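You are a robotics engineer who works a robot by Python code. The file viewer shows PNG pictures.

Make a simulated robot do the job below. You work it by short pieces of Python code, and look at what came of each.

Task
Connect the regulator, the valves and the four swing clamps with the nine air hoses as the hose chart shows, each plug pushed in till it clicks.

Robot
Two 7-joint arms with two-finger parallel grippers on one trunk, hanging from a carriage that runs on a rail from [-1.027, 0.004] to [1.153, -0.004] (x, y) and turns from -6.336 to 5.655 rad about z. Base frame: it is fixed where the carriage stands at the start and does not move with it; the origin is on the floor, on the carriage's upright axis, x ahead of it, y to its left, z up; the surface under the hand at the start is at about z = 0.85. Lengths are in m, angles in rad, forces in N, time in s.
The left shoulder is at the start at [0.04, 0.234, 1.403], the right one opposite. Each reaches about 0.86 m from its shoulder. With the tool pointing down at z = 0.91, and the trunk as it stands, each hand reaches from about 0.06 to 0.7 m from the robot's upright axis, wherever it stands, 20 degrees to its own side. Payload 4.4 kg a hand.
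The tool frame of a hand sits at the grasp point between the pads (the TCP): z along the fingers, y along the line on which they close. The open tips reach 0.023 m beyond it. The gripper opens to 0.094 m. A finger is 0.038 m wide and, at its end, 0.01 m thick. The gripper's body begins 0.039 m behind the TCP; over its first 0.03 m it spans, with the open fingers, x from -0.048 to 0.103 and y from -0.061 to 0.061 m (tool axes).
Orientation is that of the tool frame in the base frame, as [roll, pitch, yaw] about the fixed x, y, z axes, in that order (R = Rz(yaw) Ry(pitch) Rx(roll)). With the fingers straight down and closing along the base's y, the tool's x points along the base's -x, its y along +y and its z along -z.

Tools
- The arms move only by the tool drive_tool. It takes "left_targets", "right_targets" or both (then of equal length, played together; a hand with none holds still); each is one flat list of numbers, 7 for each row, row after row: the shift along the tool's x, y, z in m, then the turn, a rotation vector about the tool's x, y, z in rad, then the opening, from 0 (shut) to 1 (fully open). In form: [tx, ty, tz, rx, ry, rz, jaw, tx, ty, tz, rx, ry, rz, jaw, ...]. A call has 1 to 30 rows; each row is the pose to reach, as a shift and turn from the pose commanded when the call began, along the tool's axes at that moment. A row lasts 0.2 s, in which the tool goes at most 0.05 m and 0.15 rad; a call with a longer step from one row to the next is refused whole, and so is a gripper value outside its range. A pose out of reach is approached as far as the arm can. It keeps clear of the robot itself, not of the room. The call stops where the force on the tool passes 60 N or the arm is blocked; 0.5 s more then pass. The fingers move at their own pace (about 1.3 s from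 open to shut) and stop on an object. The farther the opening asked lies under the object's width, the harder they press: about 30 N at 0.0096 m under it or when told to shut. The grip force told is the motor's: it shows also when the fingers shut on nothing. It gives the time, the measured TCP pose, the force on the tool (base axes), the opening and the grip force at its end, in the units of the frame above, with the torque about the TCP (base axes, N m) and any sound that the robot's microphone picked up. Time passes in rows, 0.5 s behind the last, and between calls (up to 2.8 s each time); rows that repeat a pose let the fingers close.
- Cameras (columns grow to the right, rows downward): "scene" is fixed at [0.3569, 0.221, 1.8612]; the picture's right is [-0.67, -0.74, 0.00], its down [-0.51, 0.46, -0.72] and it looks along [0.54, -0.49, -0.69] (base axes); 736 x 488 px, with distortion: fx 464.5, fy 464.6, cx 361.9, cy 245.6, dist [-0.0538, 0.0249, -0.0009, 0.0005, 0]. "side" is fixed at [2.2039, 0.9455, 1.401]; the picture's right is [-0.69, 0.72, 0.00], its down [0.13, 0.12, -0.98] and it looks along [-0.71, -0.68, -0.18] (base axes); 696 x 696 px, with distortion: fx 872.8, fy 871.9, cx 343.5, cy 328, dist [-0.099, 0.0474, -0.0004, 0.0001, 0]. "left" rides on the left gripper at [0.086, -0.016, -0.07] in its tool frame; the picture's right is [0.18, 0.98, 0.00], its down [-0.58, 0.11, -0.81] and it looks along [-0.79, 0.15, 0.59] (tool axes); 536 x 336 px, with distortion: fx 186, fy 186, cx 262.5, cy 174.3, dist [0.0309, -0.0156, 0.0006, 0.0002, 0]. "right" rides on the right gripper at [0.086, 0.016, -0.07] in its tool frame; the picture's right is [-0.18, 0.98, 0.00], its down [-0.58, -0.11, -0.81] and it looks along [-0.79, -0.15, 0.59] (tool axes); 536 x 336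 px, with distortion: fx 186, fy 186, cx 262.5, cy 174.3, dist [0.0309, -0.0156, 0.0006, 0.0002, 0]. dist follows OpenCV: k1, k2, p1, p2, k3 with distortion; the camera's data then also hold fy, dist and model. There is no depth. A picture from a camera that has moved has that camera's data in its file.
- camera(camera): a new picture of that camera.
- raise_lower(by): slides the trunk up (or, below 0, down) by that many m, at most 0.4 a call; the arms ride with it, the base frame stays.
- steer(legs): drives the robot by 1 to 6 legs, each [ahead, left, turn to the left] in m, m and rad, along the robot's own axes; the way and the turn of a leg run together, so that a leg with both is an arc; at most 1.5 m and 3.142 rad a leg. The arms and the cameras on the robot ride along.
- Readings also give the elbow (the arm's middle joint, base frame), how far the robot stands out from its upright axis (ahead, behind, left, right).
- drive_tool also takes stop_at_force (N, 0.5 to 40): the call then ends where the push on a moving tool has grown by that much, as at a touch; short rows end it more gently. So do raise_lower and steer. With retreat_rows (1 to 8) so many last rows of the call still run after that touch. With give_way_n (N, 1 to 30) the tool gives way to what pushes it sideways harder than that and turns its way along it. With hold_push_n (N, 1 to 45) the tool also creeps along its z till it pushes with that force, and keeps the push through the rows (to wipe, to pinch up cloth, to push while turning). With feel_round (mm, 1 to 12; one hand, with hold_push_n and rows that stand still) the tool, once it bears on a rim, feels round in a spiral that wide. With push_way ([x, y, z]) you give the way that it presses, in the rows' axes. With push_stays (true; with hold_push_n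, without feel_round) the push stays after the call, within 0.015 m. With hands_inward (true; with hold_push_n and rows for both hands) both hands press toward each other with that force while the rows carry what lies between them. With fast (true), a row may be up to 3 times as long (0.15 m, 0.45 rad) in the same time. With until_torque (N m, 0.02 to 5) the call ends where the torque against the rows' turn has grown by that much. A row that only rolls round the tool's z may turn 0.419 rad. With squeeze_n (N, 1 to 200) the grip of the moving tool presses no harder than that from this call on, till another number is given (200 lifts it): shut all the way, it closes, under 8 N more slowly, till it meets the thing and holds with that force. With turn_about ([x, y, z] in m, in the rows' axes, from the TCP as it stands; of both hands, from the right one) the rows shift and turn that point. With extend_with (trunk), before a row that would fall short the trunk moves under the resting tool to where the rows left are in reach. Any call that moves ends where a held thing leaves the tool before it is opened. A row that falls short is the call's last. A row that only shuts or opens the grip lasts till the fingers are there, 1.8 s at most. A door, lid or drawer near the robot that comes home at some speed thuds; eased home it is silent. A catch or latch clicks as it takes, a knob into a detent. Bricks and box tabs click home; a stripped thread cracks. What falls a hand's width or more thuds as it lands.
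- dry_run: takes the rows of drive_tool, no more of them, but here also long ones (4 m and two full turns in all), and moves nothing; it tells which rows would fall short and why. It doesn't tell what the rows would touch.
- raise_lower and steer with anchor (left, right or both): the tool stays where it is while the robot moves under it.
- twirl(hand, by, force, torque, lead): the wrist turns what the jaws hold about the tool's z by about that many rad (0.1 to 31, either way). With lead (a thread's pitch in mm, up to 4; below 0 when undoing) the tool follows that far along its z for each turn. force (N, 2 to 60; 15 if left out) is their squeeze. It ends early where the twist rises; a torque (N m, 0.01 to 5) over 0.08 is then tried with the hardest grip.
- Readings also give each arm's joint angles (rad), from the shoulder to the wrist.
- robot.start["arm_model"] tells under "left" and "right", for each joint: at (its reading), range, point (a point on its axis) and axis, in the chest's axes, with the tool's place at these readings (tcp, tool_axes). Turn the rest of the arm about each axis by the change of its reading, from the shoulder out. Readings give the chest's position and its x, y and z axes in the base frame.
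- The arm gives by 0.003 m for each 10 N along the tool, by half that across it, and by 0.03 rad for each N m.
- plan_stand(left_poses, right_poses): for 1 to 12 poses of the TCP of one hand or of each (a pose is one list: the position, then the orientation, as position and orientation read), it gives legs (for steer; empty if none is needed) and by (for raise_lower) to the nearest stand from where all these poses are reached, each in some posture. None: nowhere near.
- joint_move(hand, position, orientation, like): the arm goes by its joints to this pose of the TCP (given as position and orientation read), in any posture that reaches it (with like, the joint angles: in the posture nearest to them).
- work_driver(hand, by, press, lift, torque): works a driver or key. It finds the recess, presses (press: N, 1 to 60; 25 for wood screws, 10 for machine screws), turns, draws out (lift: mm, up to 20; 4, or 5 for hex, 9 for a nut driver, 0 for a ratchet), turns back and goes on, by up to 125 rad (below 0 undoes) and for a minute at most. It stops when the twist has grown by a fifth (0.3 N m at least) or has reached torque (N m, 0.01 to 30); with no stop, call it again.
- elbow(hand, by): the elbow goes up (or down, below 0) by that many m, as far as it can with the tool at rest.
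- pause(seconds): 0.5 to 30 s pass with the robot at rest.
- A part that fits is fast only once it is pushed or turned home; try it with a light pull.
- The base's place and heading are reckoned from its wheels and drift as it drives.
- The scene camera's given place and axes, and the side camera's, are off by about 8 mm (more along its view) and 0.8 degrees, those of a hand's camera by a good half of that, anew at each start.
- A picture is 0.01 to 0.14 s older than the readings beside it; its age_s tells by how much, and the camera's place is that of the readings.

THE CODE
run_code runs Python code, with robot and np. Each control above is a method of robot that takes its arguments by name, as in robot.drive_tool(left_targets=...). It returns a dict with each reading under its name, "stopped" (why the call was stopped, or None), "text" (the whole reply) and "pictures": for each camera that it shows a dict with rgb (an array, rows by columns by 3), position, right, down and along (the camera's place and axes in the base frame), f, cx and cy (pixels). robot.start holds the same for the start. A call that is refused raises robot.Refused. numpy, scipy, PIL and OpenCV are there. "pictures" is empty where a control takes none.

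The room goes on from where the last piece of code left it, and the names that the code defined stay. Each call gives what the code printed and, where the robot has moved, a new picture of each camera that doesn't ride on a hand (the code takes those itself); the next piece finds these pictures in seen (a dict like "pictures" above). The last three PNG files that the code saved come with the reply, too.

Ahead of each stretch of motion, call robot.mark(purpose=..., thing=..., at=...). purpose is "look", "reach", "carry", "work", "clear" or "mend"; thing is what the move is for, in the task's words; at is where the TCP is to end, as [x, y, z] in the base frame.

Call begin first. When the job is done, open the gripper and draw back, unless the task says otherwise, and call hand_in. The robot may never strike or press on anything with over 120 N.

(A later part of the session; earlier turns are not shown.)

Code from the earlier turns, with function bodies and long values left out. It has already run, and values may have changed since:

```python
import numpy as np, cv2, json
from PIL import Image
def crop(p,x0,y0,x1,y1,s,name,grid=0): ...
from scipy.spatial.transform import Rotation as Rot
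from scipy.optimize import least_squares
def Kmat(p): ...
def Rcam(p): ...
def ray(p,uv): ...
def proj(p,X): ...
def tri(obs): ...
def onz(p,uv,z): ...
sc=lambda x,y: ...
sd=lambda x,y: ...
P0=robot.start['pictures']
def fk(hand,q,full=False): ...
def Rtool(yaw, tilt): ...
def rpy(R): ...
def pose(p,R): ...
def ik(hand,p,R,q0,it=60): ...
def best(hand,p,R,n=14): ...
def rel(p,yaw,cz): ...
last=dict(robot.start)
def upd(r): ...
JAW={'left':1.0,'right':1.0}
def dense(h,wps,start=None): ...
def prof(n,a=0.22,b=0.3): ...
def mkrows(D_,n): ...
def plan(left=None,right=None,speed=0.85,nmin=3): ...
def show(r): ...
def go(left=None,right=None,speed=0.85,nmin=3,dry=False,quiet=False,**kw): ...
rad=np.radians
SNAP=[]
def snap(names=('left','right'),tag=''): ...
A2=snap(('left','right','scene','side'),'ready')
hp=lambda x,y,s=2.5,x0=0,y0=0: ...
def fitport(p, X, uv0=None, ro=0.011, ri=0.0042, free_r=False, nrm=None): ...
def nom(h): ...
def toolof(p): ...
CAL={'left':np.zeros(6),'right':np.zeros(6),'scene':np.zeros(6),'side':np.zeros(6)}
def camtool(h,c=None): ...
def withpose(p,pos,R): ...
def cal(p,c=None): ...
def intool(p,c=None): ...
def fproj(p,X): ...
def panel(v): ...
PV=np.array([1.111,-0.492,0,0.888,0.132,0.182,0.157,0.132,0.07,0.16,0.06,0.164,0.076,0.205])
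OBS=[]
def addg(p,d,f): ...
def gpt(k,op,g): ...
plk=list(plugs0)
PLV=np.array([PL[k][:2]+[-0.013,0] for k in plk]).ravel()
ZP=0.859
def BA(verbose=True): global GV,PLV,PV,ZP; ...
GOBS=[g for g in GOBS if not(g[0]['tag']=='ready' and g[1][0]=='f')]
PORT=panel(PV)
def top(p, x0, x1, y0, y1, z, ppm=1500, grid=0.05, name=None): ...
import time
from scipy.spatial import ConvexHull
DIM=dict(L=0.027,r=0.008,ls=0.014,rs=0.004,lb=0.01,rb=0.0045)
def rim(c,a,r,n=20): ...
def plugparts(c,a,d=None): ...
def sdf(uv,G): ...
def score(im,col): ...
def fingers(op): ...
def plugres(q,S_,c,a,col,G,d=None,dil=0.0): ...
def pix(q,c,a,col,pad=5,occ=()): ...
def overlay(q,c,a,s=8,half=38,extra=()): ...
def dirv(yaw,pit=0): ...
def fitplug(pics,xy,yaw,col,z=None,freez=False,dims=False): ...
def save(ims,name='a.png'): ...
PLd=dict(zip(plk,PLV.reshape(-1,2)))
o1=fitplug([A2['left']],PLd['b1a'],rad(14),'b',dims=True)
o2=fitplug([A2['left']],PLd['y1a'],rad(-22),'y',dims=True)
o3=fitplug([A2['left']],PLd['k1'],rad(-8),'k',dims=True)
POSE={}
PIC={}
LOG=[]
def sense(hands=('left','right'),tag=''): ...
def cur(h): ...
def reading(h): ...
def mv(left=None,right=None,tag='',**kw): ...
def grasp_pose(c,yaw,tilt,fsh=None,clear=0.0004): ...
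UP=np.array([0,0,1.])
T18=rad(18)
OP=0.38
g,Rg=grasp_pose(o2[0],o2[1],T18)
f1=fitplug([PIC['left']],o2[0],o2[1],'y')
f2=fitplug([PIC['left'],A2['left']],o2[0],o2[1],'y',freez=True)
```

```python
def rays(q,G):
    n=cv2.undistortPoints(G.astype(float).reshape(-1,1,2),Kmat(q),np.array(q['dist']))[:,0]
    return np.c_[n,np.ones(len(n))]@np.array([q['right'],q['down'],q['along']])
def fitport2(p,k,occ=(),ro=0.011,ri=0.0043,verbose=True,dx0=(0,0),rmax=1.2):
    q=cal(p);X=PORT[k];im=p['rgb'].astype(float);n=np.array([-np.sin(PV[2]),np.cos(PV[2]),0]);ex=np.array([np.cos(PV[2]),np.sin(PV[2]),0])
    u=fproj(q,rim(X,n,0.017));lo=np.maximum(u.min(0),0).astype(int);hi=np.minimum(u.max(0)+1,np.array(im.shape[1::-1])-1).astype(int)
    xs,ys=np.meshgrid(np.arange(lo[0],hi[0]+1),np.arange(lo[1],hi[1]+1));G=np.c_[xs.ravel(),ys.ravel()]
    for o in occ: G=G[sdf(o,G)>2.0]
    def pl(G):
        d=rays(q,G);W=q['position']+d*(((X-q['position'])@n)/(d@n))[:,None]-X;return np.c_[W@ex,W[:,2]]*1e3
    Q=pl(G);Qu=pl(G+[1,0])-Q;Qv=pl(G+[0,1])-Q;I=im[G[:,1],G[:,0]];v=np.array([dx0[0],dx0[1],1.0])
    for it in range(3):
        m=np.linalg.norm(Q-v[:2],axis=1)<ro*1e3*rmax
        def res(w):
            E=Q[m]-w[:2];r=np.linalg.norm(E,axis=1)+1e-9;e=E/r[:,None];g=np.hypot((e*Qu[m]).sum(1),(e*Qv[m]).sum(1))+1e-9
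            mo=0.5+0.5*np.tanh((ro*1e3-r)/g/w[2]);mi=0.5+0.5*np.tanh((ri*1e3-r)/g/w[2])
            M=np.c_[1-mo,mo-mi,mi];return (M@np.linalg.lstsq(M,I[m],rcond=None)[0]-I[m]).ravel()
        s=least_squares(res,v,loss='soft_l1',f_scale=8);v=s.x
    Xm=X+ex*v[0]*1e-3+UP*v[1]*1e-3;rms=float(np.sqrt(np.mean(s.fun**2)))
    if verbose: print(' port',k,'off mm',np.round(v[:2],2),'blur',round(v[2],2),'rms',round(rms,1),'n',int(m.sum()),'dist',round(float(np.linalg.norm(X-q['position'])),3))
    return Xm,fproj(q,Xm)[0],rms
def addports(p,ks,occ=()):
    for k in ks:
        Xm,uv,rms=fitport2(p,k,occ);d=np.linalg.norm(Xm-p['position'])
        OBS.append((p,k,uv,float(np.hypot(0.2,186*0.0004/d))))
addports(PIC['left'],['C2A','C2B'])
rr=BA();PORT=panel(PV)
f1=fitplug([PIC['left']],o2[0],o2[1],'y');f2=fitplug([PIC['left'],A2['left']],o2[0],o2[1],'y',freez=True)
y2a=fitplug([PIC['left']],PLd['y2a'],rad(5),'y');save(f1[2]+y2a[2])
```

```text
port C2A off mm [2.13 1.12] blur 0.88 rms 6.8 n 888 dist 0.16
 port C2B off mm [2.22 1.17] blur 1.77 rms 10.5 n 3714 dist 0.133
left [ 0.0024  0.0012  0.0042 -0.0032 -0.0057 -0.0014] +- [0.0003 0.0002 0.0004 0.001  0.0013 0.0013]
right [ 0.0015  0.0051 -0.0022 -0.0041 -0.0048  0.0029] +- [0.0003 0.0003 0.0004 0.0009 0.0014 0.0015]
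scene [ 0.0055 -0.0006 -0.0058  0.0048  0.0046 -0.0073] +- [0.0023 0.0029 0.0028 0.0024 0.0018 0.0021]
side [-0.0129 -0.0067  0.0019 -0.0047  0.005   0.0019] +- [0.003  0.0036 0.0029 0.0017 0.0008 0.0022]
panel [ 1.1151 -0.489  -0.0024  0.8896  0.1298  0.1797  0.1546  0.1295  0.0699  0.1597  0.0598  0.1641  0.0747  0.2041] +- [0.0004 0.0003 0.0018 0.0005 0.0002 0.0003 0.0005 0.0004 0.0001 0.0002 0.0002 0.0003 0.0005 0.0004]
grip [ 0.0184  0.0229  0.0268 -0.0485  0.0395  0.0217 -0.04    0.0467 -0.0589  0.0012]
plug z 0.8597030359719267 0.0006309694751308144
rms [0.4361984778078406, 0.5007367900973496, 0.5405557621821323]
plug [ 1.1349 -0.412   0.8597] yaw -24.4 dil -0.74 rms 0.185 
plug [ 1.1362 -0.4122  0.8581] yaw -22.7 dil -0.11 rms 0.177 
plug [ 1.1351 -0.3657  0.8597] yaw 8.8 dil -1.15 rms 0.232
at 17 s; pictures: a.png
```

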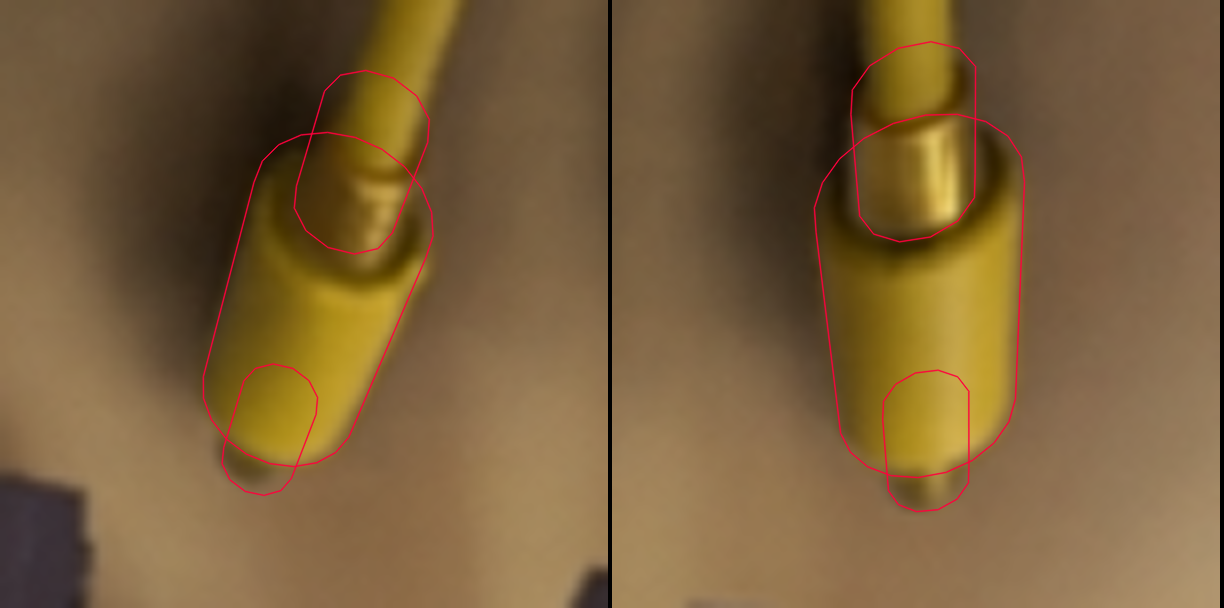

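```python
ZP=0.8585
f1=fitplug([PIC['left']],o2[0],o2[1],'y');pre1=PIC['left']
g,Rg=grasp_pose(f1[0],rad(-24),T18,clear=0.0)
mv(left=[(g,Rg,OP)],speed=0.4,tag='down')
print(np.array(SNAP[-1]['position'])-A2['right']['position'])
f2=fitplug([PIC['left'],pre1],f1[0],f1[1],'y',freez=True)
save(f2[2],'b.png');crop(PIC['left'],180,80,360,230,6,'a.png',10)
```

```text
plug [ 1.1362 -0.4123  0.8585] yaw -24.4 dil -0.58 rms 0.18 
t=18.3 stopped=None
 left: p=[1.125, -0.4088, 0.8771] o=[-3.141, 0.316, 2.722] F=[0.5, 0.1, 1.9] T=[-0.03, 0.03, 0.01] open=0.0358 g=0.0 q=[0.056, -0.145, -0.297, 1.246, -0.45, -1.335, 1.578]
 right: p=[0.8557, -0.3111, 1.0409] o=[3.136, 0.433, 1.548] F=[0.0, 0.1, 0.2] T=[0.03, 0.01, 0.02] open=0.0424 g=0.0 q=[0.009, 0.623, -0.888, 2.182, 0.016, -1.442, 1.033]
 | left joints allow a turn about the tool's z of: [5.934, -0.175]
 left cam-pose [ 1.1267 -0.4078  0.8769] err mm [ 1.9 -0.6 -1.3] rot mrad [ 2.2 -4.1 -2.8] reading-cam [-1.7 -1.   0.2]
[ 0.0007 -0.0001  0.    ]
plug [ 1.1392 -0.413   0.8561] yaw -24.9 dil -0.64 rms 0.24
at 18 s; pictures: scene, side, b.png, a.png
```

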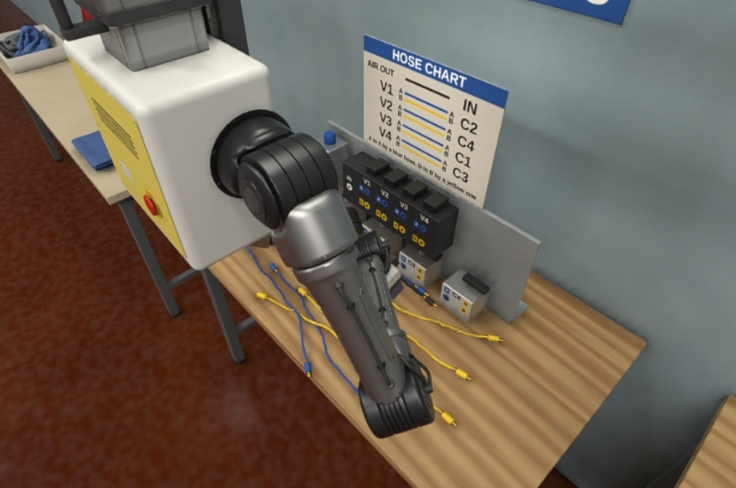

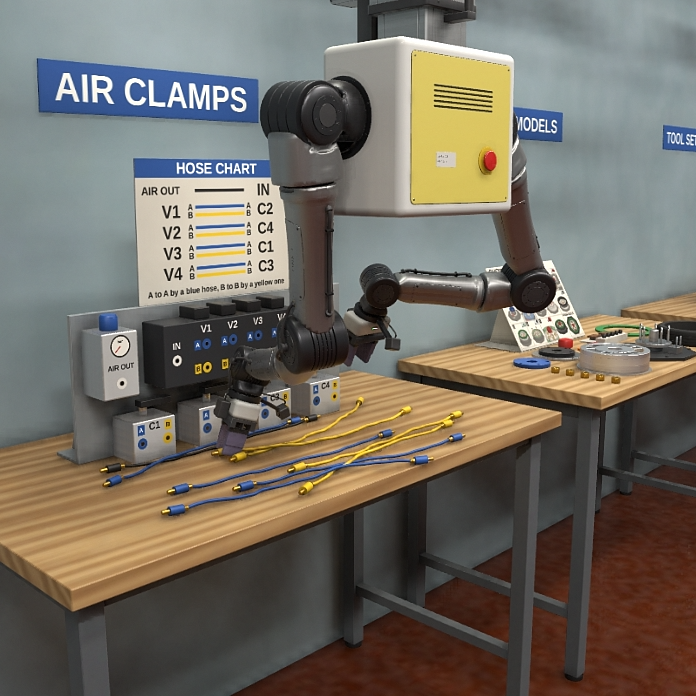

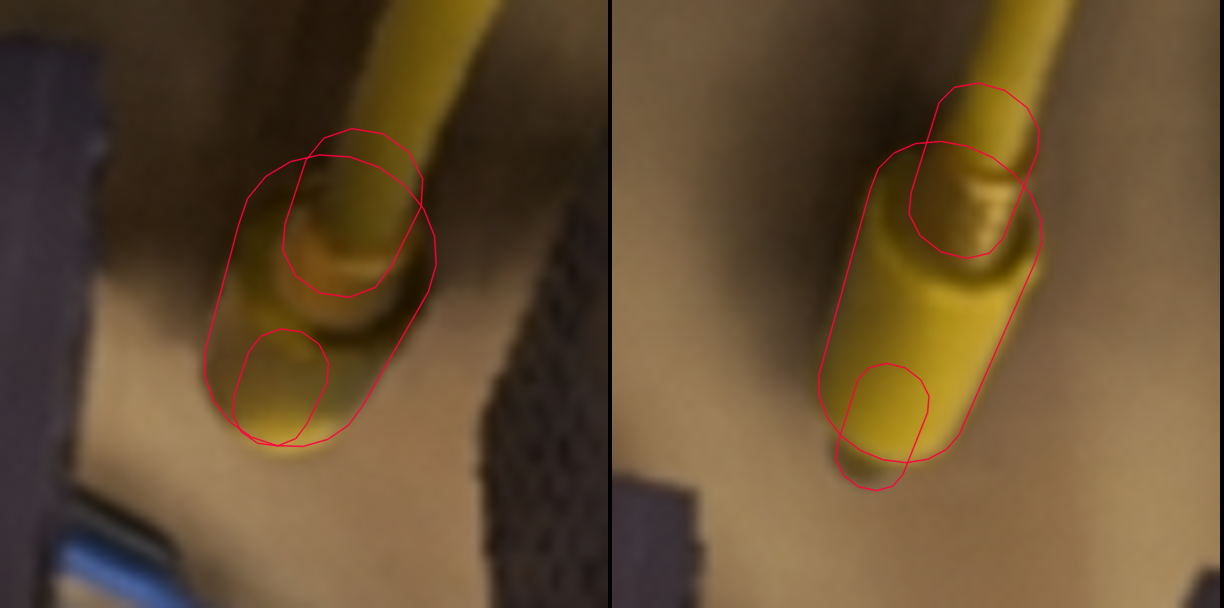

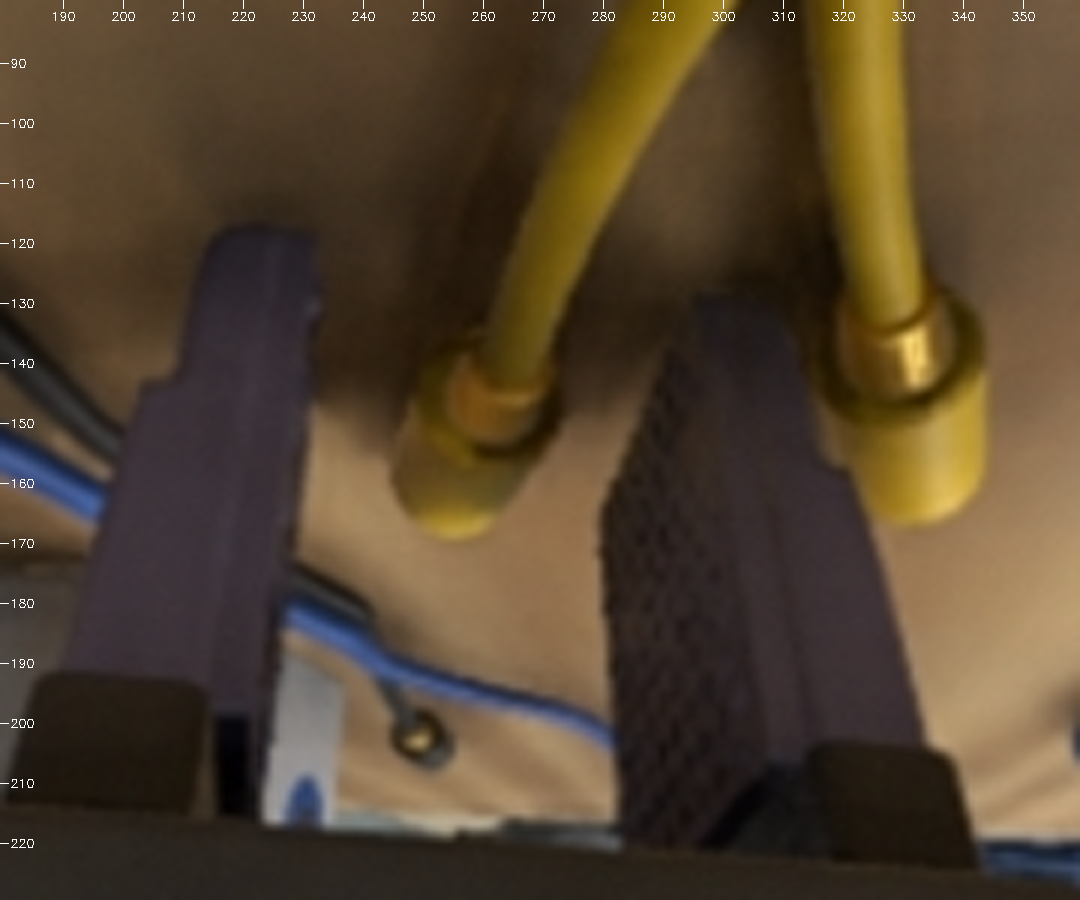

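```python
from scipy.ndimage import map_coordinates, gaussian_filter
from scipy.optimize import minimize
def gradims(im):
    f=im.astype(float);l=np.log(f+14)
    ch=[l.mean(2)*0.8,(l[...,0]-l[...,2])*1.0,(l[...,1]-0.5*(l[...,0]+l[...,2]))*2.0]
    return [(gaussian_filter(c,0.6,order=(0,1)),gaussian_filter(c,0.6,order=(1,0))) for c in ch]
def basis(a):
    u=np.cross(a,[0.13,0.21,0.97]);u/=np.linalg.norm(u);return u,np.cross(a,u)
def hits(o,X,c,a,r,s0,s1):
    # is the segment from o to X blocked by the cylinder (axis c,a; from s0 to s1)?
    D_=X-o;oa=(o-c)@a;da=D_@a;op=(o-c)-oa*a;dp=D_-np.outer(da,a)
    A=(dp*dp).sum(1);B=dp@op;C=op@op-(r*0.97)**2;disc=B*B-A*C;sq=np.sqrt(np.maximum(disc,0))
    t0,t1=(-B-sq)/A,(-B+sq)/A;da=np.where(np.abs(da)<1e-9,1e-9,da)
    ta,tb=(s0+2e-4-oa)/da,(s1-2e-4-oa)/da
    lo=np.maximum(t0,np.minimum(ta,tb));hi=np.minimum(np.minimum(t1,np.maximum(ta,tb)),0.997)
    return (disc>0)&(hi>lo)
def boxhit(o,X,lo,hi):
    D_=X-o;D_=np.where(np.abs(D_)<1e-9,1e-9,D_);t0=(lo-o)/D_;t1=(hi-o)/D_
    return np.minimum(np.maximum(t0,t1).min(1),0.995)>np.minimum(t0,t1).max(1)
def edgeparam(o,c,a):
    # rows: (axial s, radius, angle or nan for outline, side, weight)
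    L=DIM['L']/2;E=[]
    for t in np.linspace(0,2*np.pi,44,endpoint=False): E+=[(-L,DIM['r'],t,0,1),(L,DIM['r'],t,0,1)]
    for t in np.linspace(0,2*np.pi,24,endpoint=False): E+=[(-L-DIM['lb'],DIM['rb'],t,0,0.4),(-L,DIM['rb'],t,0,0.4)]
    for sd_ in(-1,1):
        for s in np.linspace(-L+0.001,L-0.001,14): E.append((s,DIM['r'],np.nan,sd_,1))
        for s in np.linspace(L+0.002,L+DIM['ls']-0.003,6): E.append((s,DIM['rs'],np.nan,sd_,0.8))
        for s in np.linspace(-L-0.009,-L-0.001,4): E.append((s,DIM['rb'],np.nan,sd_,0.5))
    return np.array(E)
def edgepts(o,c,a,E):
    u,v=basis(a);w=(o-c)-((o-c)@a)*a;dw=np.linalg.norm(w);t0=np.arctan2(w@v,w@u)
    sil=np.isnan(E[:,2]);t=np.where(sil,t0+E[:,3]*np.arccos(np.clip(E[:,1]/dw,0,1)),np.nan_to_num(E[:,2]))
    n=np.outer(np.cos(t),u)+np.outer(np.sin(t),v);X=c+np.outer(E[:,0],a)+n*E[:,1:2]
    T=np.where(sil[:,None],a,np.cross(a,n));return X,T
def visible(q,c,a,E,op=None,Tt=None):
    o=q['position'];X,T=edgepts(o,c,a,E);L=DIM['L']/2
    b=hits(o,X,c,a,DIM['r'],-L,L)|hits(o,X,c,a,DIM['rb']*1.1,-L-DIM['lb'],-L-3e-4)&(E[:,1]!=DIM['rb'])|hits(o,X,c,a,DIM['rb'],-L-DIM['lb'],-L)|hits(o,X,c,a,DIM['rs'],L,L+DIM['ls'])|hits(o,X,c,a,0.004,-L-0.04,-L-DIM['lb']-0.001)
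    if op is not None:
        pt,Rt=Tt if Tt is not None else(np.zeros(3),np.eye(3));ot=(o-pt)@Rt;Xt=(X-pt)@Rt
        for s in(-1,1):
            ys=sorted([s*(op/2+0.0003),s*(op/2+0.015)]);b|=boxhit(ot,Xt,np.array([-0.0195,ys[0],-0.04]),np.array([0.0195,ys[1],0.0235]))
        b|=boxhit(ot,Xt,np.array([-0.027,-0.05,-0.08]),np.array([0.028,0.05,-0.039]))
    uv=fproj(q,X);H,W=q['rgb'].shape[:2];b|=(uv[:,0]<2)|(uv[:,1]<2)|(uv[:,0]>W-3)|(uv[:,1]>H-3)
    return E[~b]
def edgescore(q,Gr,c,a,E):
    X,T=edgepts(q['position'],c,a,E);uv=fproj(q,X);t=fproj(q,X+T*2e-4)-uv;ln=np.linalg.norm(t,axis=1)+1e-9;t/=ln[:,None]
    g2=0
    for gx,gy in Gr: g2=g2+(-t[:,1]*map_coordinates(gx,[uv[:,1],uv[:,0]],order=1)+t[:,0]*map_coordinates(gy,[uv[:,1],uv[:,0]],order=1))**2
    w=E[:,4]*np.minimum(ln/np.median(ln),1.3);return float((w*np.tanh(np.sqrt(g2)/0.35)).sum()/w.sum())
def draw(q,c,a,E,s=8,half=36,extra=(),gain=1.0):
    uv=fproj(q,c)[0];H,W=q['rgb'].shape[:2];x0=int(np.clip(uv[0]-half,0,W-2*half));y0=int(np.clip(uv[1]-half,0,H-2*half))
    im=cv2.resize(q['rgb'][y0:y0+2*half,x0:x0+2*half],None,fx=s,fy=s,interpolation=cv2.INTER_CUBIC)
    im=(255*(im/255.)**0.7).astype(np.uint8)
    for X,col in[(edgepts(q['position'],c,a,E)[0],(255,0,60))]+[(x,(0,255,255)) for x in extra]:
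        for u in fproj(q,X): cv2.circle(im,tuple(int(x) for x in np.round(((u-[x0,y0]+0.5)*s-0.5)*16)),26,col,-1,cv2.LINE_AA,4)
    return im
def efit(views,mk,v0,span,n=250,seed=0):
    # views: (q, opening or None, tool pose or None); mk(v)->(c,a); span: search half-widths
    rg=np.random.default_rng(seed);v0=np.array(v0,float);span=np.array(span,float);Gs=[gradims(q['rgb']) for q,_,_ in views]
    for rnd in range(2):
        c,a=mk(v0);Es=[visible(q,c,a,edgeparam(q['position'],c,a),op,Tt) for q,op,Tt in views]
        def f(x):
            c,a=mk(v0+x*span);return -sum(edgescore(q,G,c,a,E) for (q,_,_),G,E in zip(views,Gs,Es))/len(views)
        X=np.vstack([np.zeros(len(v0)),rg.uniform(-1,1,(n if rnd==0 else 20,len(v0)))*(1 if rnd==0 else 0.2)]);F=np.array([f(x) for x in X])
        bs=[minimize(f,x,method='Nelder-Mead',options=dict(xatol=0.01,fatol=1e-4,initial_simplex=np.vstack([x,x+0.15*np.eye(len(v0))]))) for x in X[np.argsort(F)[:4 if rnd==0 else 2]]]
        b=min(bs,key=lambda s:s.fun);v0=v0+b.x*span
    c,a=mk(v0);return v0,-b.fun,[draw(q,c,a,E) for (q,_,_),E in zip(views,Es)]
def view(p):
    q=cal(p);return (q,p['open'],(q['pt'],q['Rt_'])) if p['name'] in('left','right') else (q,None,None)
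def tfit(pics,xy,yaw,z=None,span=(0.003,0.003,0.12),freez=False):
    z=ZT+0.008 if z is None else z
    mk=(lambda v:(np.array([v[0],v[1],v[3]]),dirv(v[2]))) if freez else (lambda v:(np.array([v[0],v[1],z]),dirv(v[2])))
    v,s,ims=efit([view(p) for p in pics],mk,[xy[0],xy[1],yaw]+([z] if freez else []),list(span)+([0.002] if freez else []))
    print('plug',mk(v)[0],'yaw',round(np.degrees(v[2]),1),'score',round(s,3));return mk(v)[0],v[2],ims
ZT=0.850
t0=time.time();down1=PIC['left']
e1=tfit([pre1],f1[0],f1[1]);e2=tfit([down1],f1[0],f1[1]);e3=tfit([A2['left']],f1[0],f1[1]);print(time.time()-t0)
tfit([down1],f1[0],f1[1],freez=True);tfit([pre1],f1[0],f1[1],freez=True)
save(e1[2]+e2[2]+e3[2])
q=cal(down1);print('in tool',(e2[0]-q['pt'])@q['Rt_'],'fwd,up',(e2[0]-q['pt'])@dirv(e2[1]),(e2[0]-q['pt'])[2])
```

```text
plug [ 1.1371 -0.4127  0.858 ] yaw -24.2 score 0.55
plug [ 1.1382 -0.4127  0.858 ] yaw -24.3 score 0.488
plug [ 1.1362 -0.4129  0.858 ] yaw -20.3 score 0.615
2.5754449367523193
plug [ 1.1453 -0.415   0.8545] yaw -25.4 score 0.54
plug [ 1.1487 -0.4155  0.8475] yaw -26.9 score 0.606
in tool [-0.006   0.0001  0.0218] fwd,up 0.012464275596747489 -0.018903535541729632
at 18 s; pictures: a.png
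```

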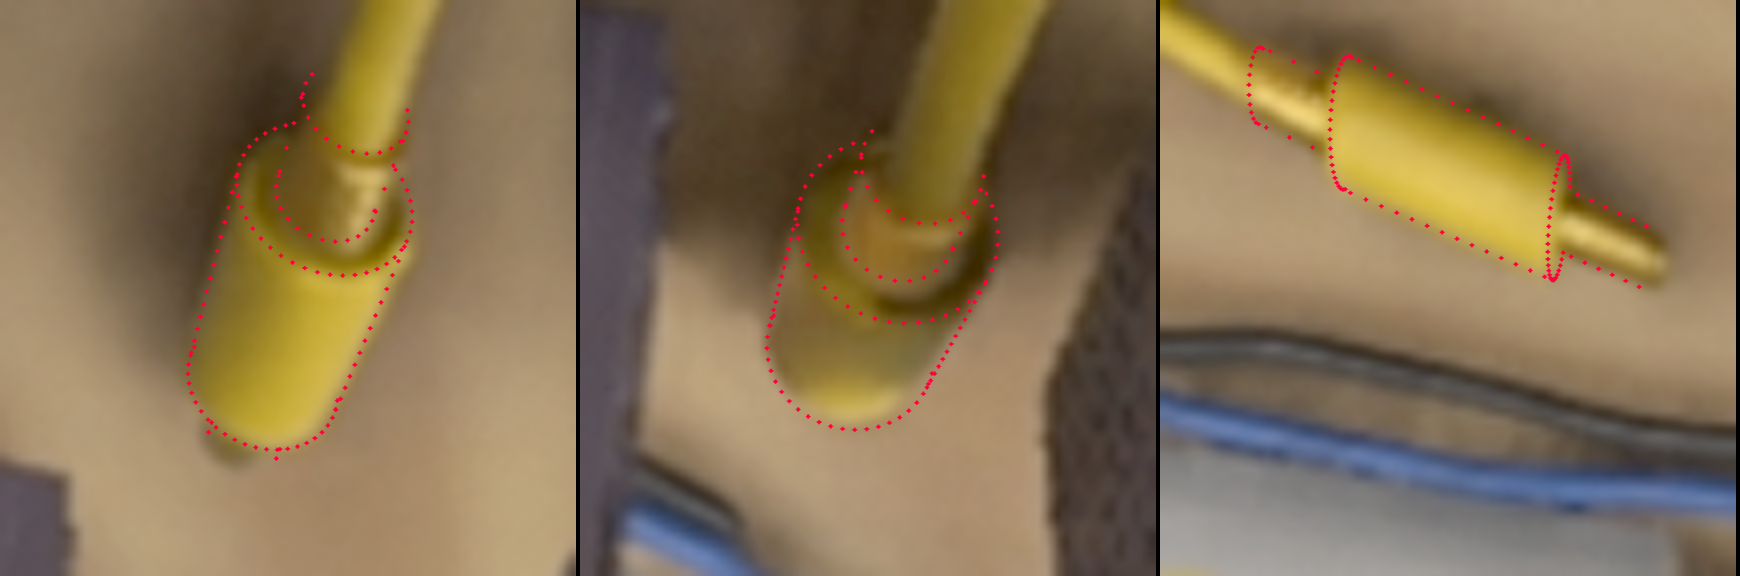

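```python
def dimfit(sets):
    # sets: (pic, xy, yaw)
    vs=[view(p) for p,_,_ in sets];Gs=[gradims(v[0]['rgb']) for v in vs]
    out=[]
    for r in(0.007,0.0075,0.008):
        for L in(0.024,0.025,0.026):
            DIM['r']=r;DIM['L']=L;sc_=[]
            for vw,(p,xy,yaw) in zip(vs,sets):
                v,s,_=efit([vw],lambda v:(np.array([v[0],v[1],ZT+r]),dirv(v[2])),[xy[0],xy[1],yaw],[0.002,0.001,0.05],n=30);sc_.append(s)
            print(r,L,np.round(sc_,3),round(np.mean(sc_),3))
dimfit([(pre1,e1[0],e1[1]),(down1,e2[0],e2[1]),(A2['left'],e3[0],e3[1]),(A2['left'],o1[0],o1[1]),(pre1,y2a[0]+[0.002,0,0],y2a[1]),(down1,y2a[0]+[0.003,0,0],y2a[1])])
```

```text
0.007 0.024 [0.62  0.511 0.544 0.708 0.58  0.545] 0.585
0.007 0.025 [0.624 0.51  0.562 0.739 0.6   0.555] 0.598
0.007 0.026 [0.621 0.494 0.583 0.757 0.614 0.562] 0.605
0.0075 0.024 [0.603 0.541 0.57  0.712 0.614 0.595] 0.606
0.0075 0.025 [0.602 0.539 0.593 0.74  0.625 0.601] 0.617
0.0075 0.026 [0.597 0.533 0.613 0.755 0.629 0.608] 0.623
0.008 0.024 [0.559 0.508 0.578 0.705 0.59  0.581] 0.587
0.008 0.025 [0.557 0.5   0.595 0.73  0.593 0.584] 0.593
0.008 0.026 [0.55  0.488 0.615 0.742 0.591 0.585] 0.595
at 18 s; pictures: none, as the robot has not moved
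```

```python
DIM['r']=0.0075;DIM['L']=0.026;ZT=0.8498
e2=tfit([down1],e2[0],e2[1]);q=cal(down1);print('fwd,up',(e2[0]-q['pt'])@dirv(e2[1]),(e2[0]-q['pt'])[2])
# pose filter: commanded motion + two noisy readings
BIAS={'left':np.zeros(3),'right':np.zeros(3)}
def meas(h):
    p,R=toolof(PIC[h]);pr,Rr=reading(h);LOG.append((h,(pr-p)@R,Rot.from_matrix(R.T@Rr).as_rotvec()))
    L_=[x for x in LOG if x[0]==h];b=np.sum([x[1] for x in L_],0)/(len(L_)+1.0);br=np.sum([x[2] for x in L_],0)/(len(L_)+1.0)
    pr=pr-R@b;Rr=Rr@Rot.from_rotvec(-br).as_matrix()
    return (p+pr)/2,R@Rot.from_rotvec(Rot.from_matrix(R.T@Rr).as_rotvec()/2).as_matrix()
for p in SNAP:
    if p['name'] in('left','right'):
        pp,R=toolof(p)
        if p['tag'] in('start','ready0','ready'): LOG.append((p['name'],(p['tcp']-pp)@R,Rot.from_matrix(R.T@p['Rt']).as_rotvec()))
def blend(a,b,k): return a[0]+(b[0]-a[0])*k,a[1]@Rot.from_rotvec(Rot.from_matrix(a[1].T@b[1]).as_rotvec()*k).as_matrix()
MEAS={}
def sense(hands=('left','right'),tag='',gain=None):
    A=snap(hands,tag)
    for h in hands:
        PIC[h]=A[h];m=meas(h);MEAS[h]=m;k=(gain or {}).get(h,0.0)
        POSE[h]=blend(POSE[h],m,k);A[h]['pose']=blend(POSE[h],m,0.0 if k>0 else 0.3)
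    return A
def cal(p,c=None):
    n=p['name'];c=CAL[n] if c is None else c
    if n in('left','right'):
        t,Rc=camtool(n,c);pt,Rt=p.get('pose') or toolof(p);q=withpose(p,pt+Rt@t,Rt@Rc);q['pt'],q['Rt_']=pt,Rt;return q
    return withpose(p,np.array(p['position'])+c[:3],Rot.from_rotvec(c[3:]).as_matrix()@Rcam(p))
def brief(r,hs):
    s=f"t={r.get('time_s')} stopped={r.get('stopped')}"
    for h in hs: s+=f"\n {h}: F={r.get(h+'_wrist_force')} T={r.get(h+'_ft_torque')} open={r.get(h+'_opening')} g={r.get(h+'_grasp_force')} q={np.round(r.get(h+'_joint angles'),2).tolist()}"
    for l in r['text'].split('\n'):
        if not l.startswith(('time_s','trunk travel','robot x','stands out','chest ','left joints allow','right joints allow')) and not any(l.startswith(h+'_'+k) for h in('left','right') for k in('position','orientation','wrist_force:','ft_torque','opening','grasp_force','joint angles','elbow')): s+='\n | '+l
    print(s)
def drive(a,tag='',gain=0.4,**kw):
    hs=[k.split('_')[0] for k in a];r=upd(robot.drive_tool(**a,**kw));brief(r,hs);g_={}
    for h in hs:
        v=np.array(a[h+'_targets'][-7:]);JAW[h]=float(v[6]);p,R=POSE[h]
        POSE[h]=(p+R@v[:3],R@Rot.from_rotvec(v[3:6]).as_matrix());g_[h]=1.0 if(r['stopped'] or 'hold_push_n' in kw or 'give_way_n' in kw) else gain
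    cmd={h:POSE[h] for h in hs};sense(tag=tag,gain=g_)
    for h in hs: print(f'  {h} at {MEAS[h][0]} off cmd mm',np.round((MEAS[h][0]-cmd[h][0])*1e3,1),'mrad',np.round(Rot.from_matrix(MEAS[h][1]@cmd[h][1].T).as_rotvec()*1e3,1))
    return r
def mv(left=None,right=None,tag='',speed=0.85,nmin=3,dry=False,gain=0.4,**kw):
    a=plan(left,right,speed,nmin)
    if dry:
        r=robot.dry_run(**a);print(len(list(a.values())[0])//7,'rows:',r['text']);return r
    return drive(a,tag,gain,**kw)
def grip(h,jaw,tag='grip',**kw): return drive({h+'_targets':[0,0,0,0,0,0,jaw]},tag,0.2,**kw)
POSE['left']=blend(toolof(down1),reading('left'),0.5);POSE['right']=blend(toolof(A2['right']),toolof(PIC['right']),0.5)
grip('left',0.0)
def axis_t(tilt,yaw=0): return np.array([-np.cos(tilt)*np.cos(yaw),np.sin(yaw),np.sin(tilt)*np.cos(yaw)])
def hfit(p,c0,tilt,free='uy',span=None):
    # plug in the hand: offsets along (f), across up (u), sideways (y), pitch (p), yaw (w)
    a0=axis_t(tilt);up=np.array([-np.sin(tilt),0,-np.cos(tilt)]);sp=span or dict(f=0.002,u=0.002,y=0.001,p=0.08,w=0.06)
    def mk(v):
        d=dict(f=0,u=0,y=0,p=0,w=0);d.update(zip(free,v))
        return np.array(c0)+a0*d['f']+up*d['u']+np.array([0,d['y'],0]),axis_t(tilt-d['p'],d['w'])
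    v,s,ims=efit([(intool(p),p['open'],None)],mk,np.zeros(len(free)),[sp[k] for k in free])
    print(' in hand',{k:round(float(x*(1e3 if k in'fuy' else 57.3)),2) for k,x in zip(free,v)},'score',round(s,3));return (*mk(v),ims)
def c_t(f,u,tilt): return axis_t(tilt)*f+np.array([-np.sin(tilt),0,-np.cos(tilt)])*u
c0=c_t(0.0125,-0.0197,T18)
h1=hfit(PIC['left'],c0,T18,'uy');h2=hfit(PIC['left'],c0,T18,'uypw');h3=hfit(PIC['left'],c0,T18,'fuypw')
save(h1[2]+h2[2]+h3[2])
```

```text
plug [ 1.139  -0.4132  0.8578] yaw -25.3 score 0.532
fwd,up 0.013383067021445101 -0.01910353554172961
t=19.3 stopped=None
 left: F=[0.2, -0.8, 0.4] T=[-0.02, 0.01, 0.0] open=0.0149 g=30.1 q=[0.05, -0.14, -0.3, 1.25, -0.45, -1.34, 1.58]
 | left_mean force: [0.29, 0.11, 0.68]
 | right_mean force: [0.06, 0.0, -0.06]
  left at [ 1.1261 -0.4082  0.8769] off cmd mm [ 0.2  0.1 -0.1] mrad [ 0.  -0.3 -0.4]
 in hand {'u': 1.56, 'y': -0.48} score 0.521
 in hand {'u': 0.56, 'y': -0.9, 'p': -4.87, 'w': -2.6} score 0.578
 in hand {'f': 3.97, 'u': -1.11, 'y': -0.14, 'p': -4.41, 'w': -2.04} score 0.589
at 19 s; pictures: scene, side, a.png
```

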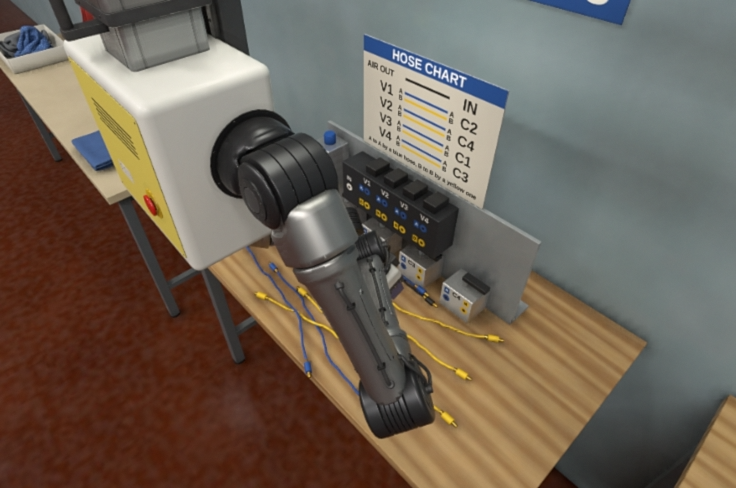

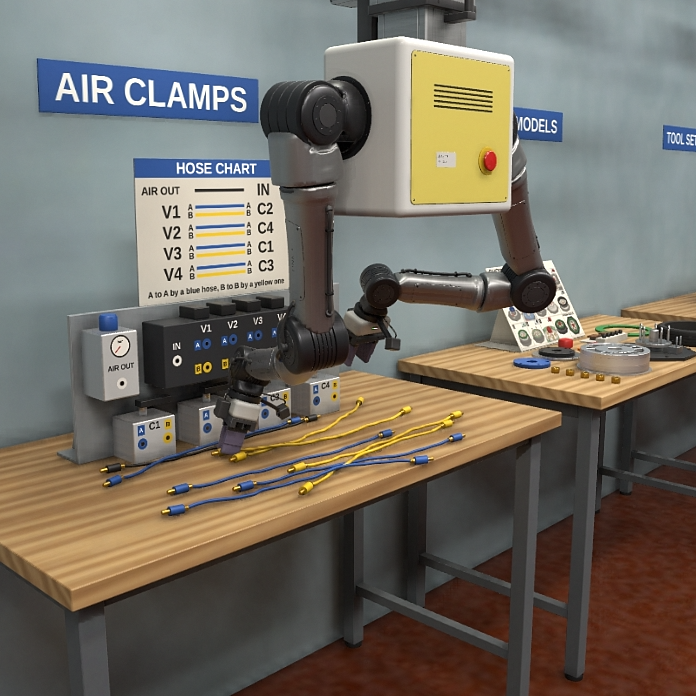

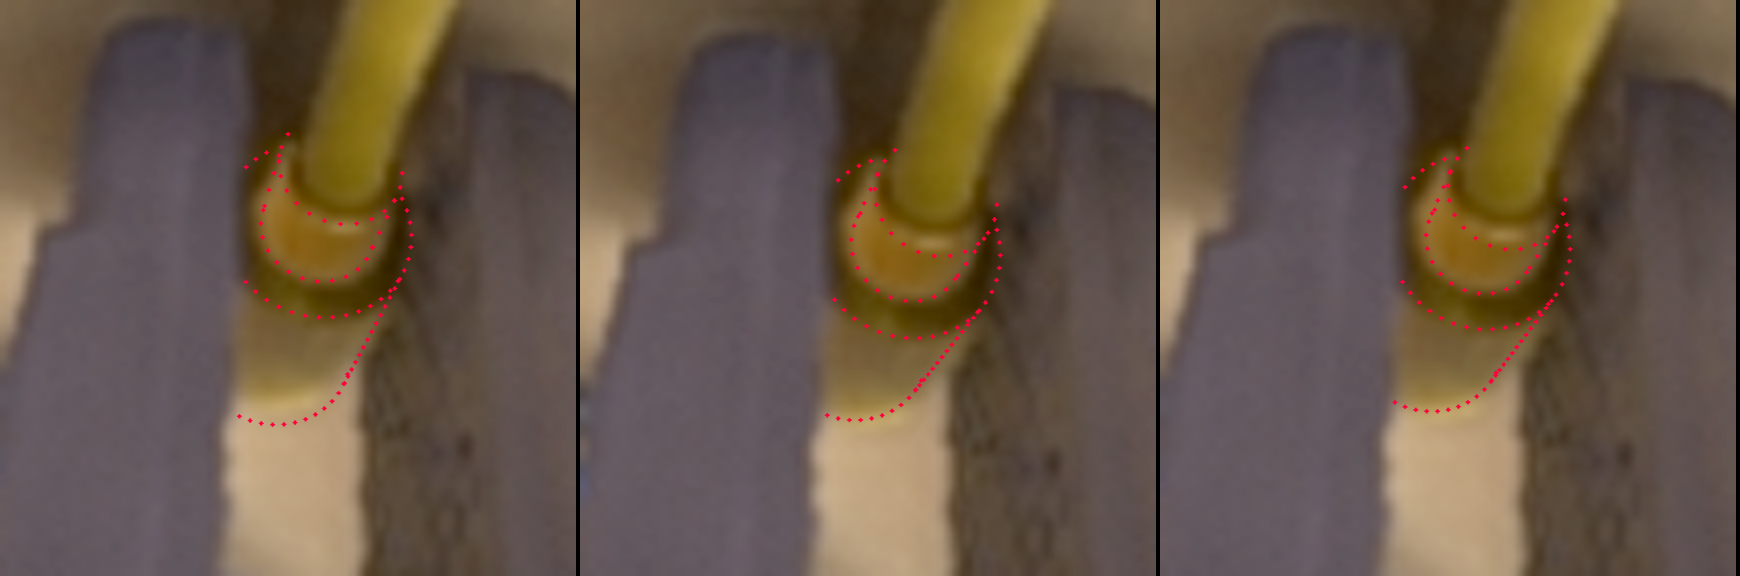

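```python
def nrows(D_,speed,nmin):
    n=nmin
    while D_[5][-1]*np.diff(np.r_[0,prof(n)]).max()>speed: n+=1
    return n
DELAY={}
def plan(left=None,right=None,speed=0.85,nmin=3):
    Ds={h:dense(h,w) for h,w in(('left',left),('right',right)) if w};rows={}
    for h,D_ in Ds.items():
        sp=speed[h] if isinstance(speed,dict) else speed
        dl=DELAY.get(h,0);n=nrows(D_,sp,nmin)
        if n+dl>30:
            n=30-dl;assert D_[5][-1]*np.diff(np.r_[0,prof(n)]).max()<0.98,('too long',h)
        rows[h]=np.vstack([np.tile([0,0,0,0,0,0,JAW[h]],(dl,1)),mkrows(D_,n)])
    N=max(len(r) for r in rows.values())
    return {h+'_targets':[float(x) for x in np.vstack([r,np.tile(r[-1],(N-len(r),1))]).ravel()] for h,r in rows.items()}
def grasp_pose(c,yaw,tilt,fsh=None,clear=-0.0003):
    corner=0.019*np.cos(tilt)+0.023*np.sin(tilt);low=0.023*np.cos(tilt)+0.019*np.sin(tilt)
    fsh=corner if fsh is None else fsh
    p=np.array([c[0],c[1],0.])-dirv(yaw)*(fsh-DIM['L']/2);p[2]=ZT+low+clear
    return p,Rtool(yaw,tilt)
ZT=0.8495
def tfit(pics,xy,yaw,z=None,span=(0.003,0.003,0.12),freez=False):
    z=ZT+0.008 if z is None else z
    mk=(lambda v:(np.array([v[0],v[1],v[3]]),dirv(v[2]))) if freez else (lambda v:(np.array([v[0],v[1],z]),dirv(v[2])))
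    v,s,ims=efit([view(p) for p in pics],mk,[xy[0],xy[1],yaw]+([z] if freez else []),list(span)+([0.002] if freez else []))
    print('plug',mk(v)[0],'yaw',round(np.degrees(v[2]),1),'score',round(s,3));return mk(v)[0],v[2],ims
y2=tfit([PIC['left']],y2a[0]+[0.003,0,0],y2a[1])
gR,RR_=grasp_pose(y2[0],y2[1],T18)
pL,RL=POSE['left']
Lw=[(pL+[0,0.012,0.04],RL),([1.15,-0.20,0.97],Rtool(rad(-24),T18))]
Rw=[([1.02,-0.36,1.0],Rtool(rad(-25),T18),OP),(gR+UP*0.045,RR_,OP)]
DELAY={'right':3}
mv(left=Lw,right=Rw,dry=True)
```

```text
plug [ 1.1368 -0.3659  0.8575] yaw 10.1 score 0.621
21 rows: every row is in reach
at 19 s; pictures: scene, side
```

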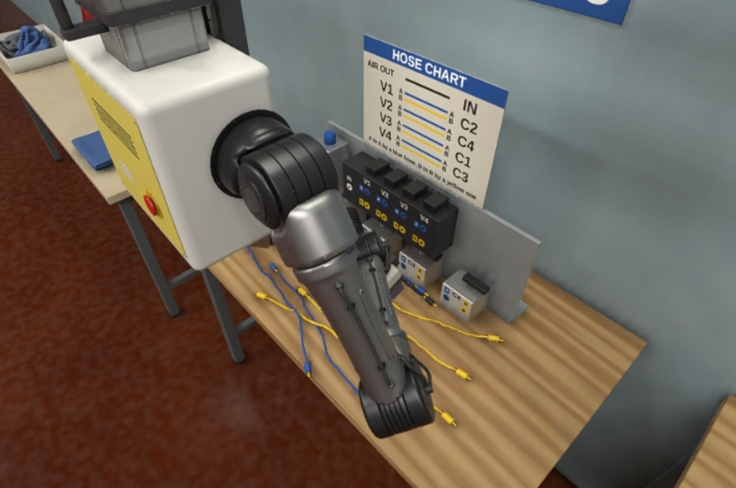

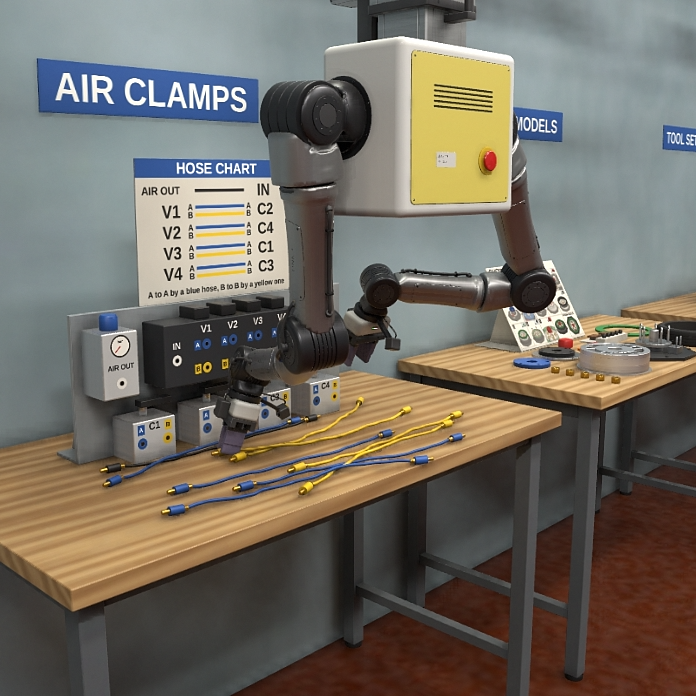

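```python
robot.mark(purpose="reach",thing="yellow hose for V4 B - C3 B",at=list(map(float,gR)))
mv(left=Lw,right=Rw,speed={'left':0.7,'right':0.85},tag='pre');DELAY={}
y2r=tfit([PIC['right']],y2[0],y2[1])
h2=hfit(PIC['left'],c0,T18,'uypw')
save(y2r[2]+h2[2],'b.png')
def both(name='a.png',s=1.7): save([cv2.resize(PIC[h]['rgb'][::-1,::-1],None,fx=s,fy=s,interpolation=cv2.INTER_CUBIC) for h in('left','right')],name)
both()
```

```text
t=24.0 stopped=None
 left: F=[-0.6, -0.3, -0.9] T=[-0.06, -0.02, 0.01] open=0.0149 g=30.3 q=[-0.53, -0.03, -0.43, 2.02, -0.54, -1.53, 1.56]
 right: F=[0.1, 0.0, -0.3] T=[0.01, 0.01, -0.01] open=0.0358 g=0.0 q=[0.58, 0.04, -1.44, 1.19, 0.8, -1.03, -0.62]
  left at [ 1.1488 -0.1995  0.9703] off cmd mm [-1.2  0.5  0.3] mrad [4.4 5.5 4.8]
  right at [ 1.1247 -0.3678  0.9215] off cmd mm [-0.1  0.3 -0.4] mrad [0.8 2.7 0.5]
plug [ 1.1365 -0.3658  0.8575] yaw 9.8 score 0.659
 in hand {'u': 0.43, 'y': -0.48, 'p': -4.73, 'w': -0.3} score 0.59
at 24 s; pictures: scene, side, b.png, a.png
```

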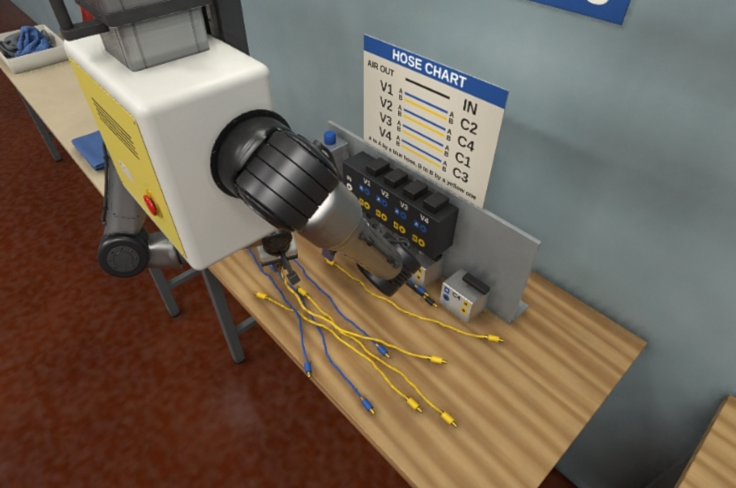

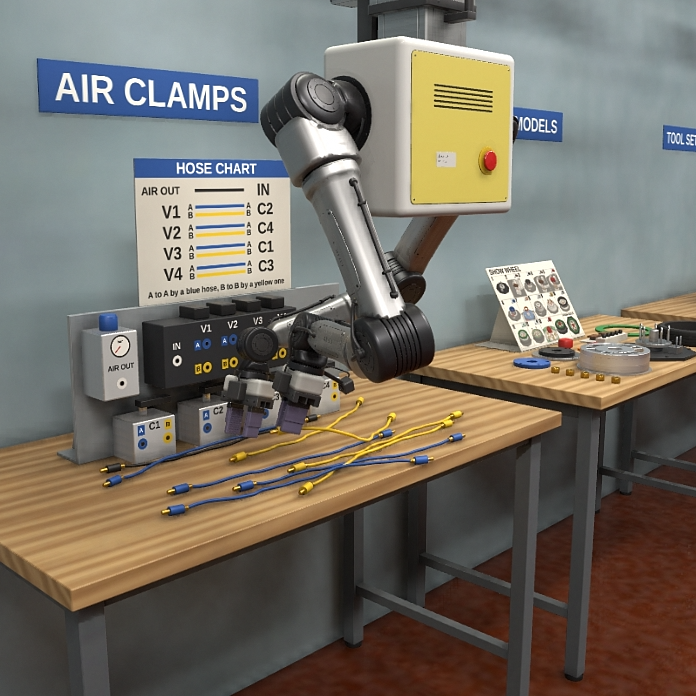

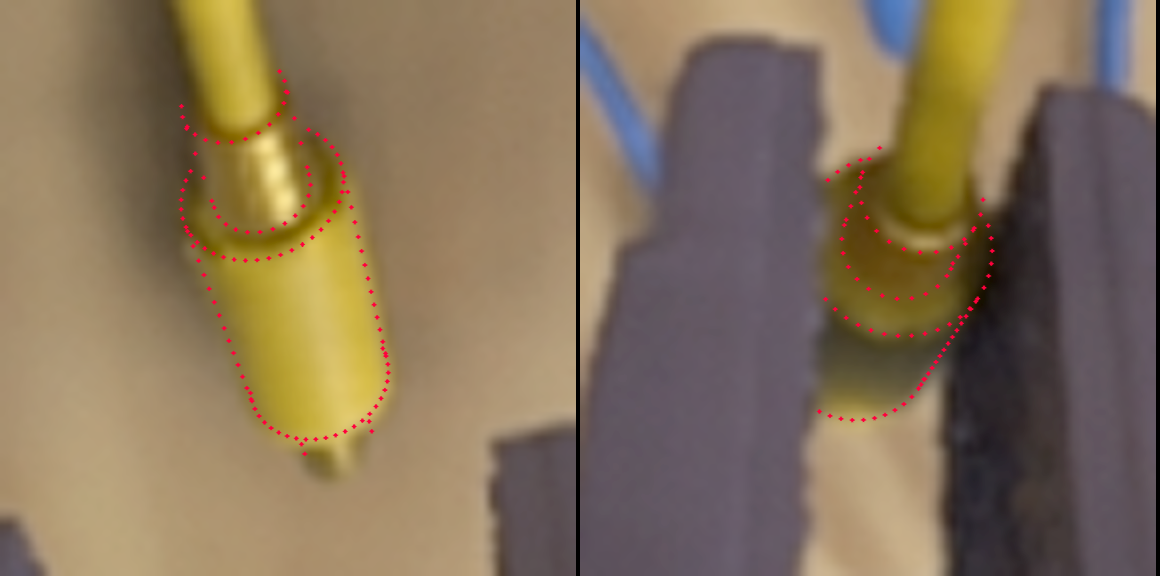

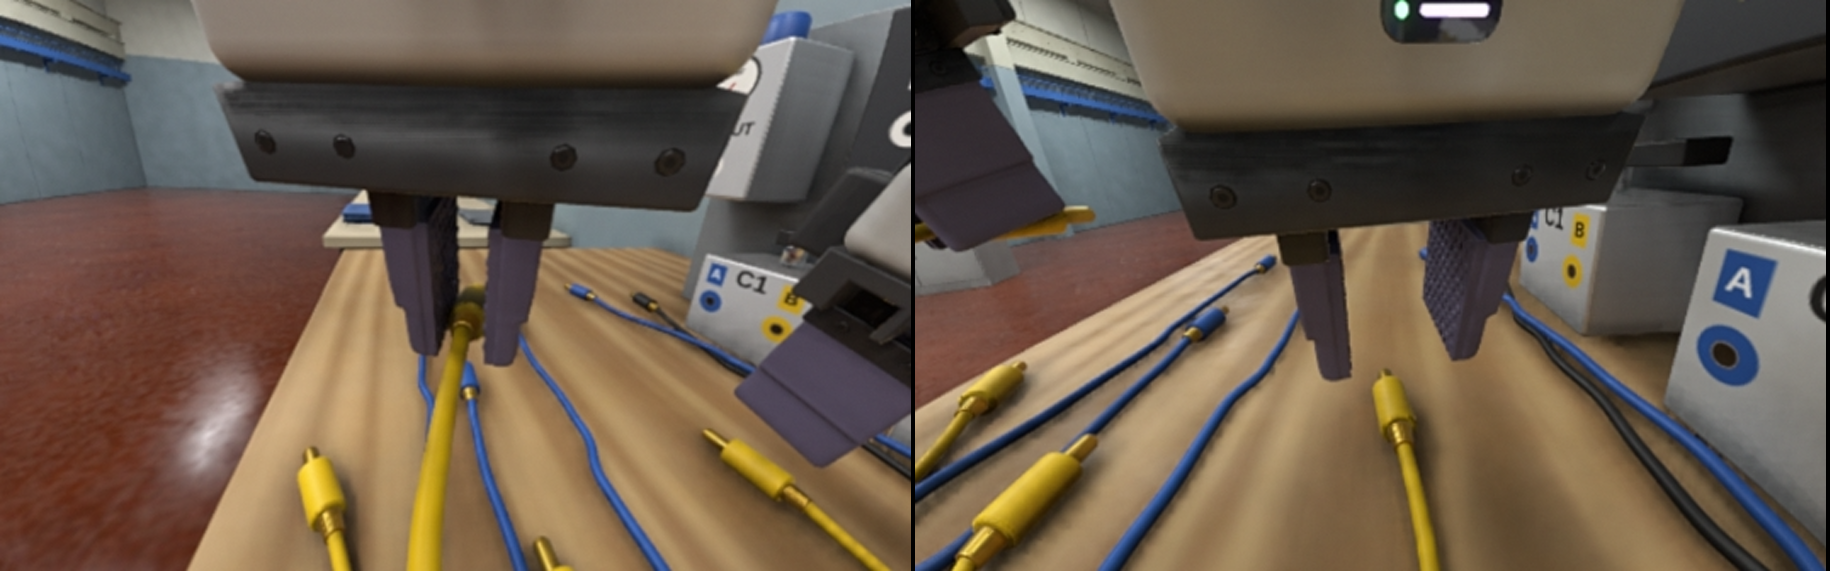

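```python
def fingerpts(op,T):
    P_=[]
    for s in(-1,1):
        for y in(0.001,0.0105):
            for x in np.linspace(-0.019,0.019,9): P_.append([x,s*(op/2+y),0.023])
            for z in np.linspace(0.003,0.023,5): P_+=[[-0.019,s*(op/2+y),z],[0.019,s*(op/2+y),z]]
    return T[0]+np.array(P_)@T[1].T
qR=cal(PIC['right']);TL=PIC['left']['pose'];ims=[]
for (c_,a_) in[(c0,axis_t(T18)),h2[:2]]:
    cw,aw=TL[0]+TL[1]@c_,TL[1]@a_
    E=visible(qR,cw,aw,edgeparam(qR['position'],cw,aw),0.0149,TL)
    ims.append(draw(qR,cw,aw,E,s=7,half=62,extra=[fingerpts(0.0149,TL)]))
save(ims,'a.png')
qs=cal(seen['side']|{'name':'side'});E=visible(qs,cw,aw,edgeparam(qs['position'],cw,aw),0.0149,TL)
save([draw(qs,cw,aw,E[::4],s=16,half=25),crop(seen['scene'],260,240,480,430,4,'t.png',20)],'b.png')
```

```text
at 24 s; pictures: a.png, t.png, b.png
```

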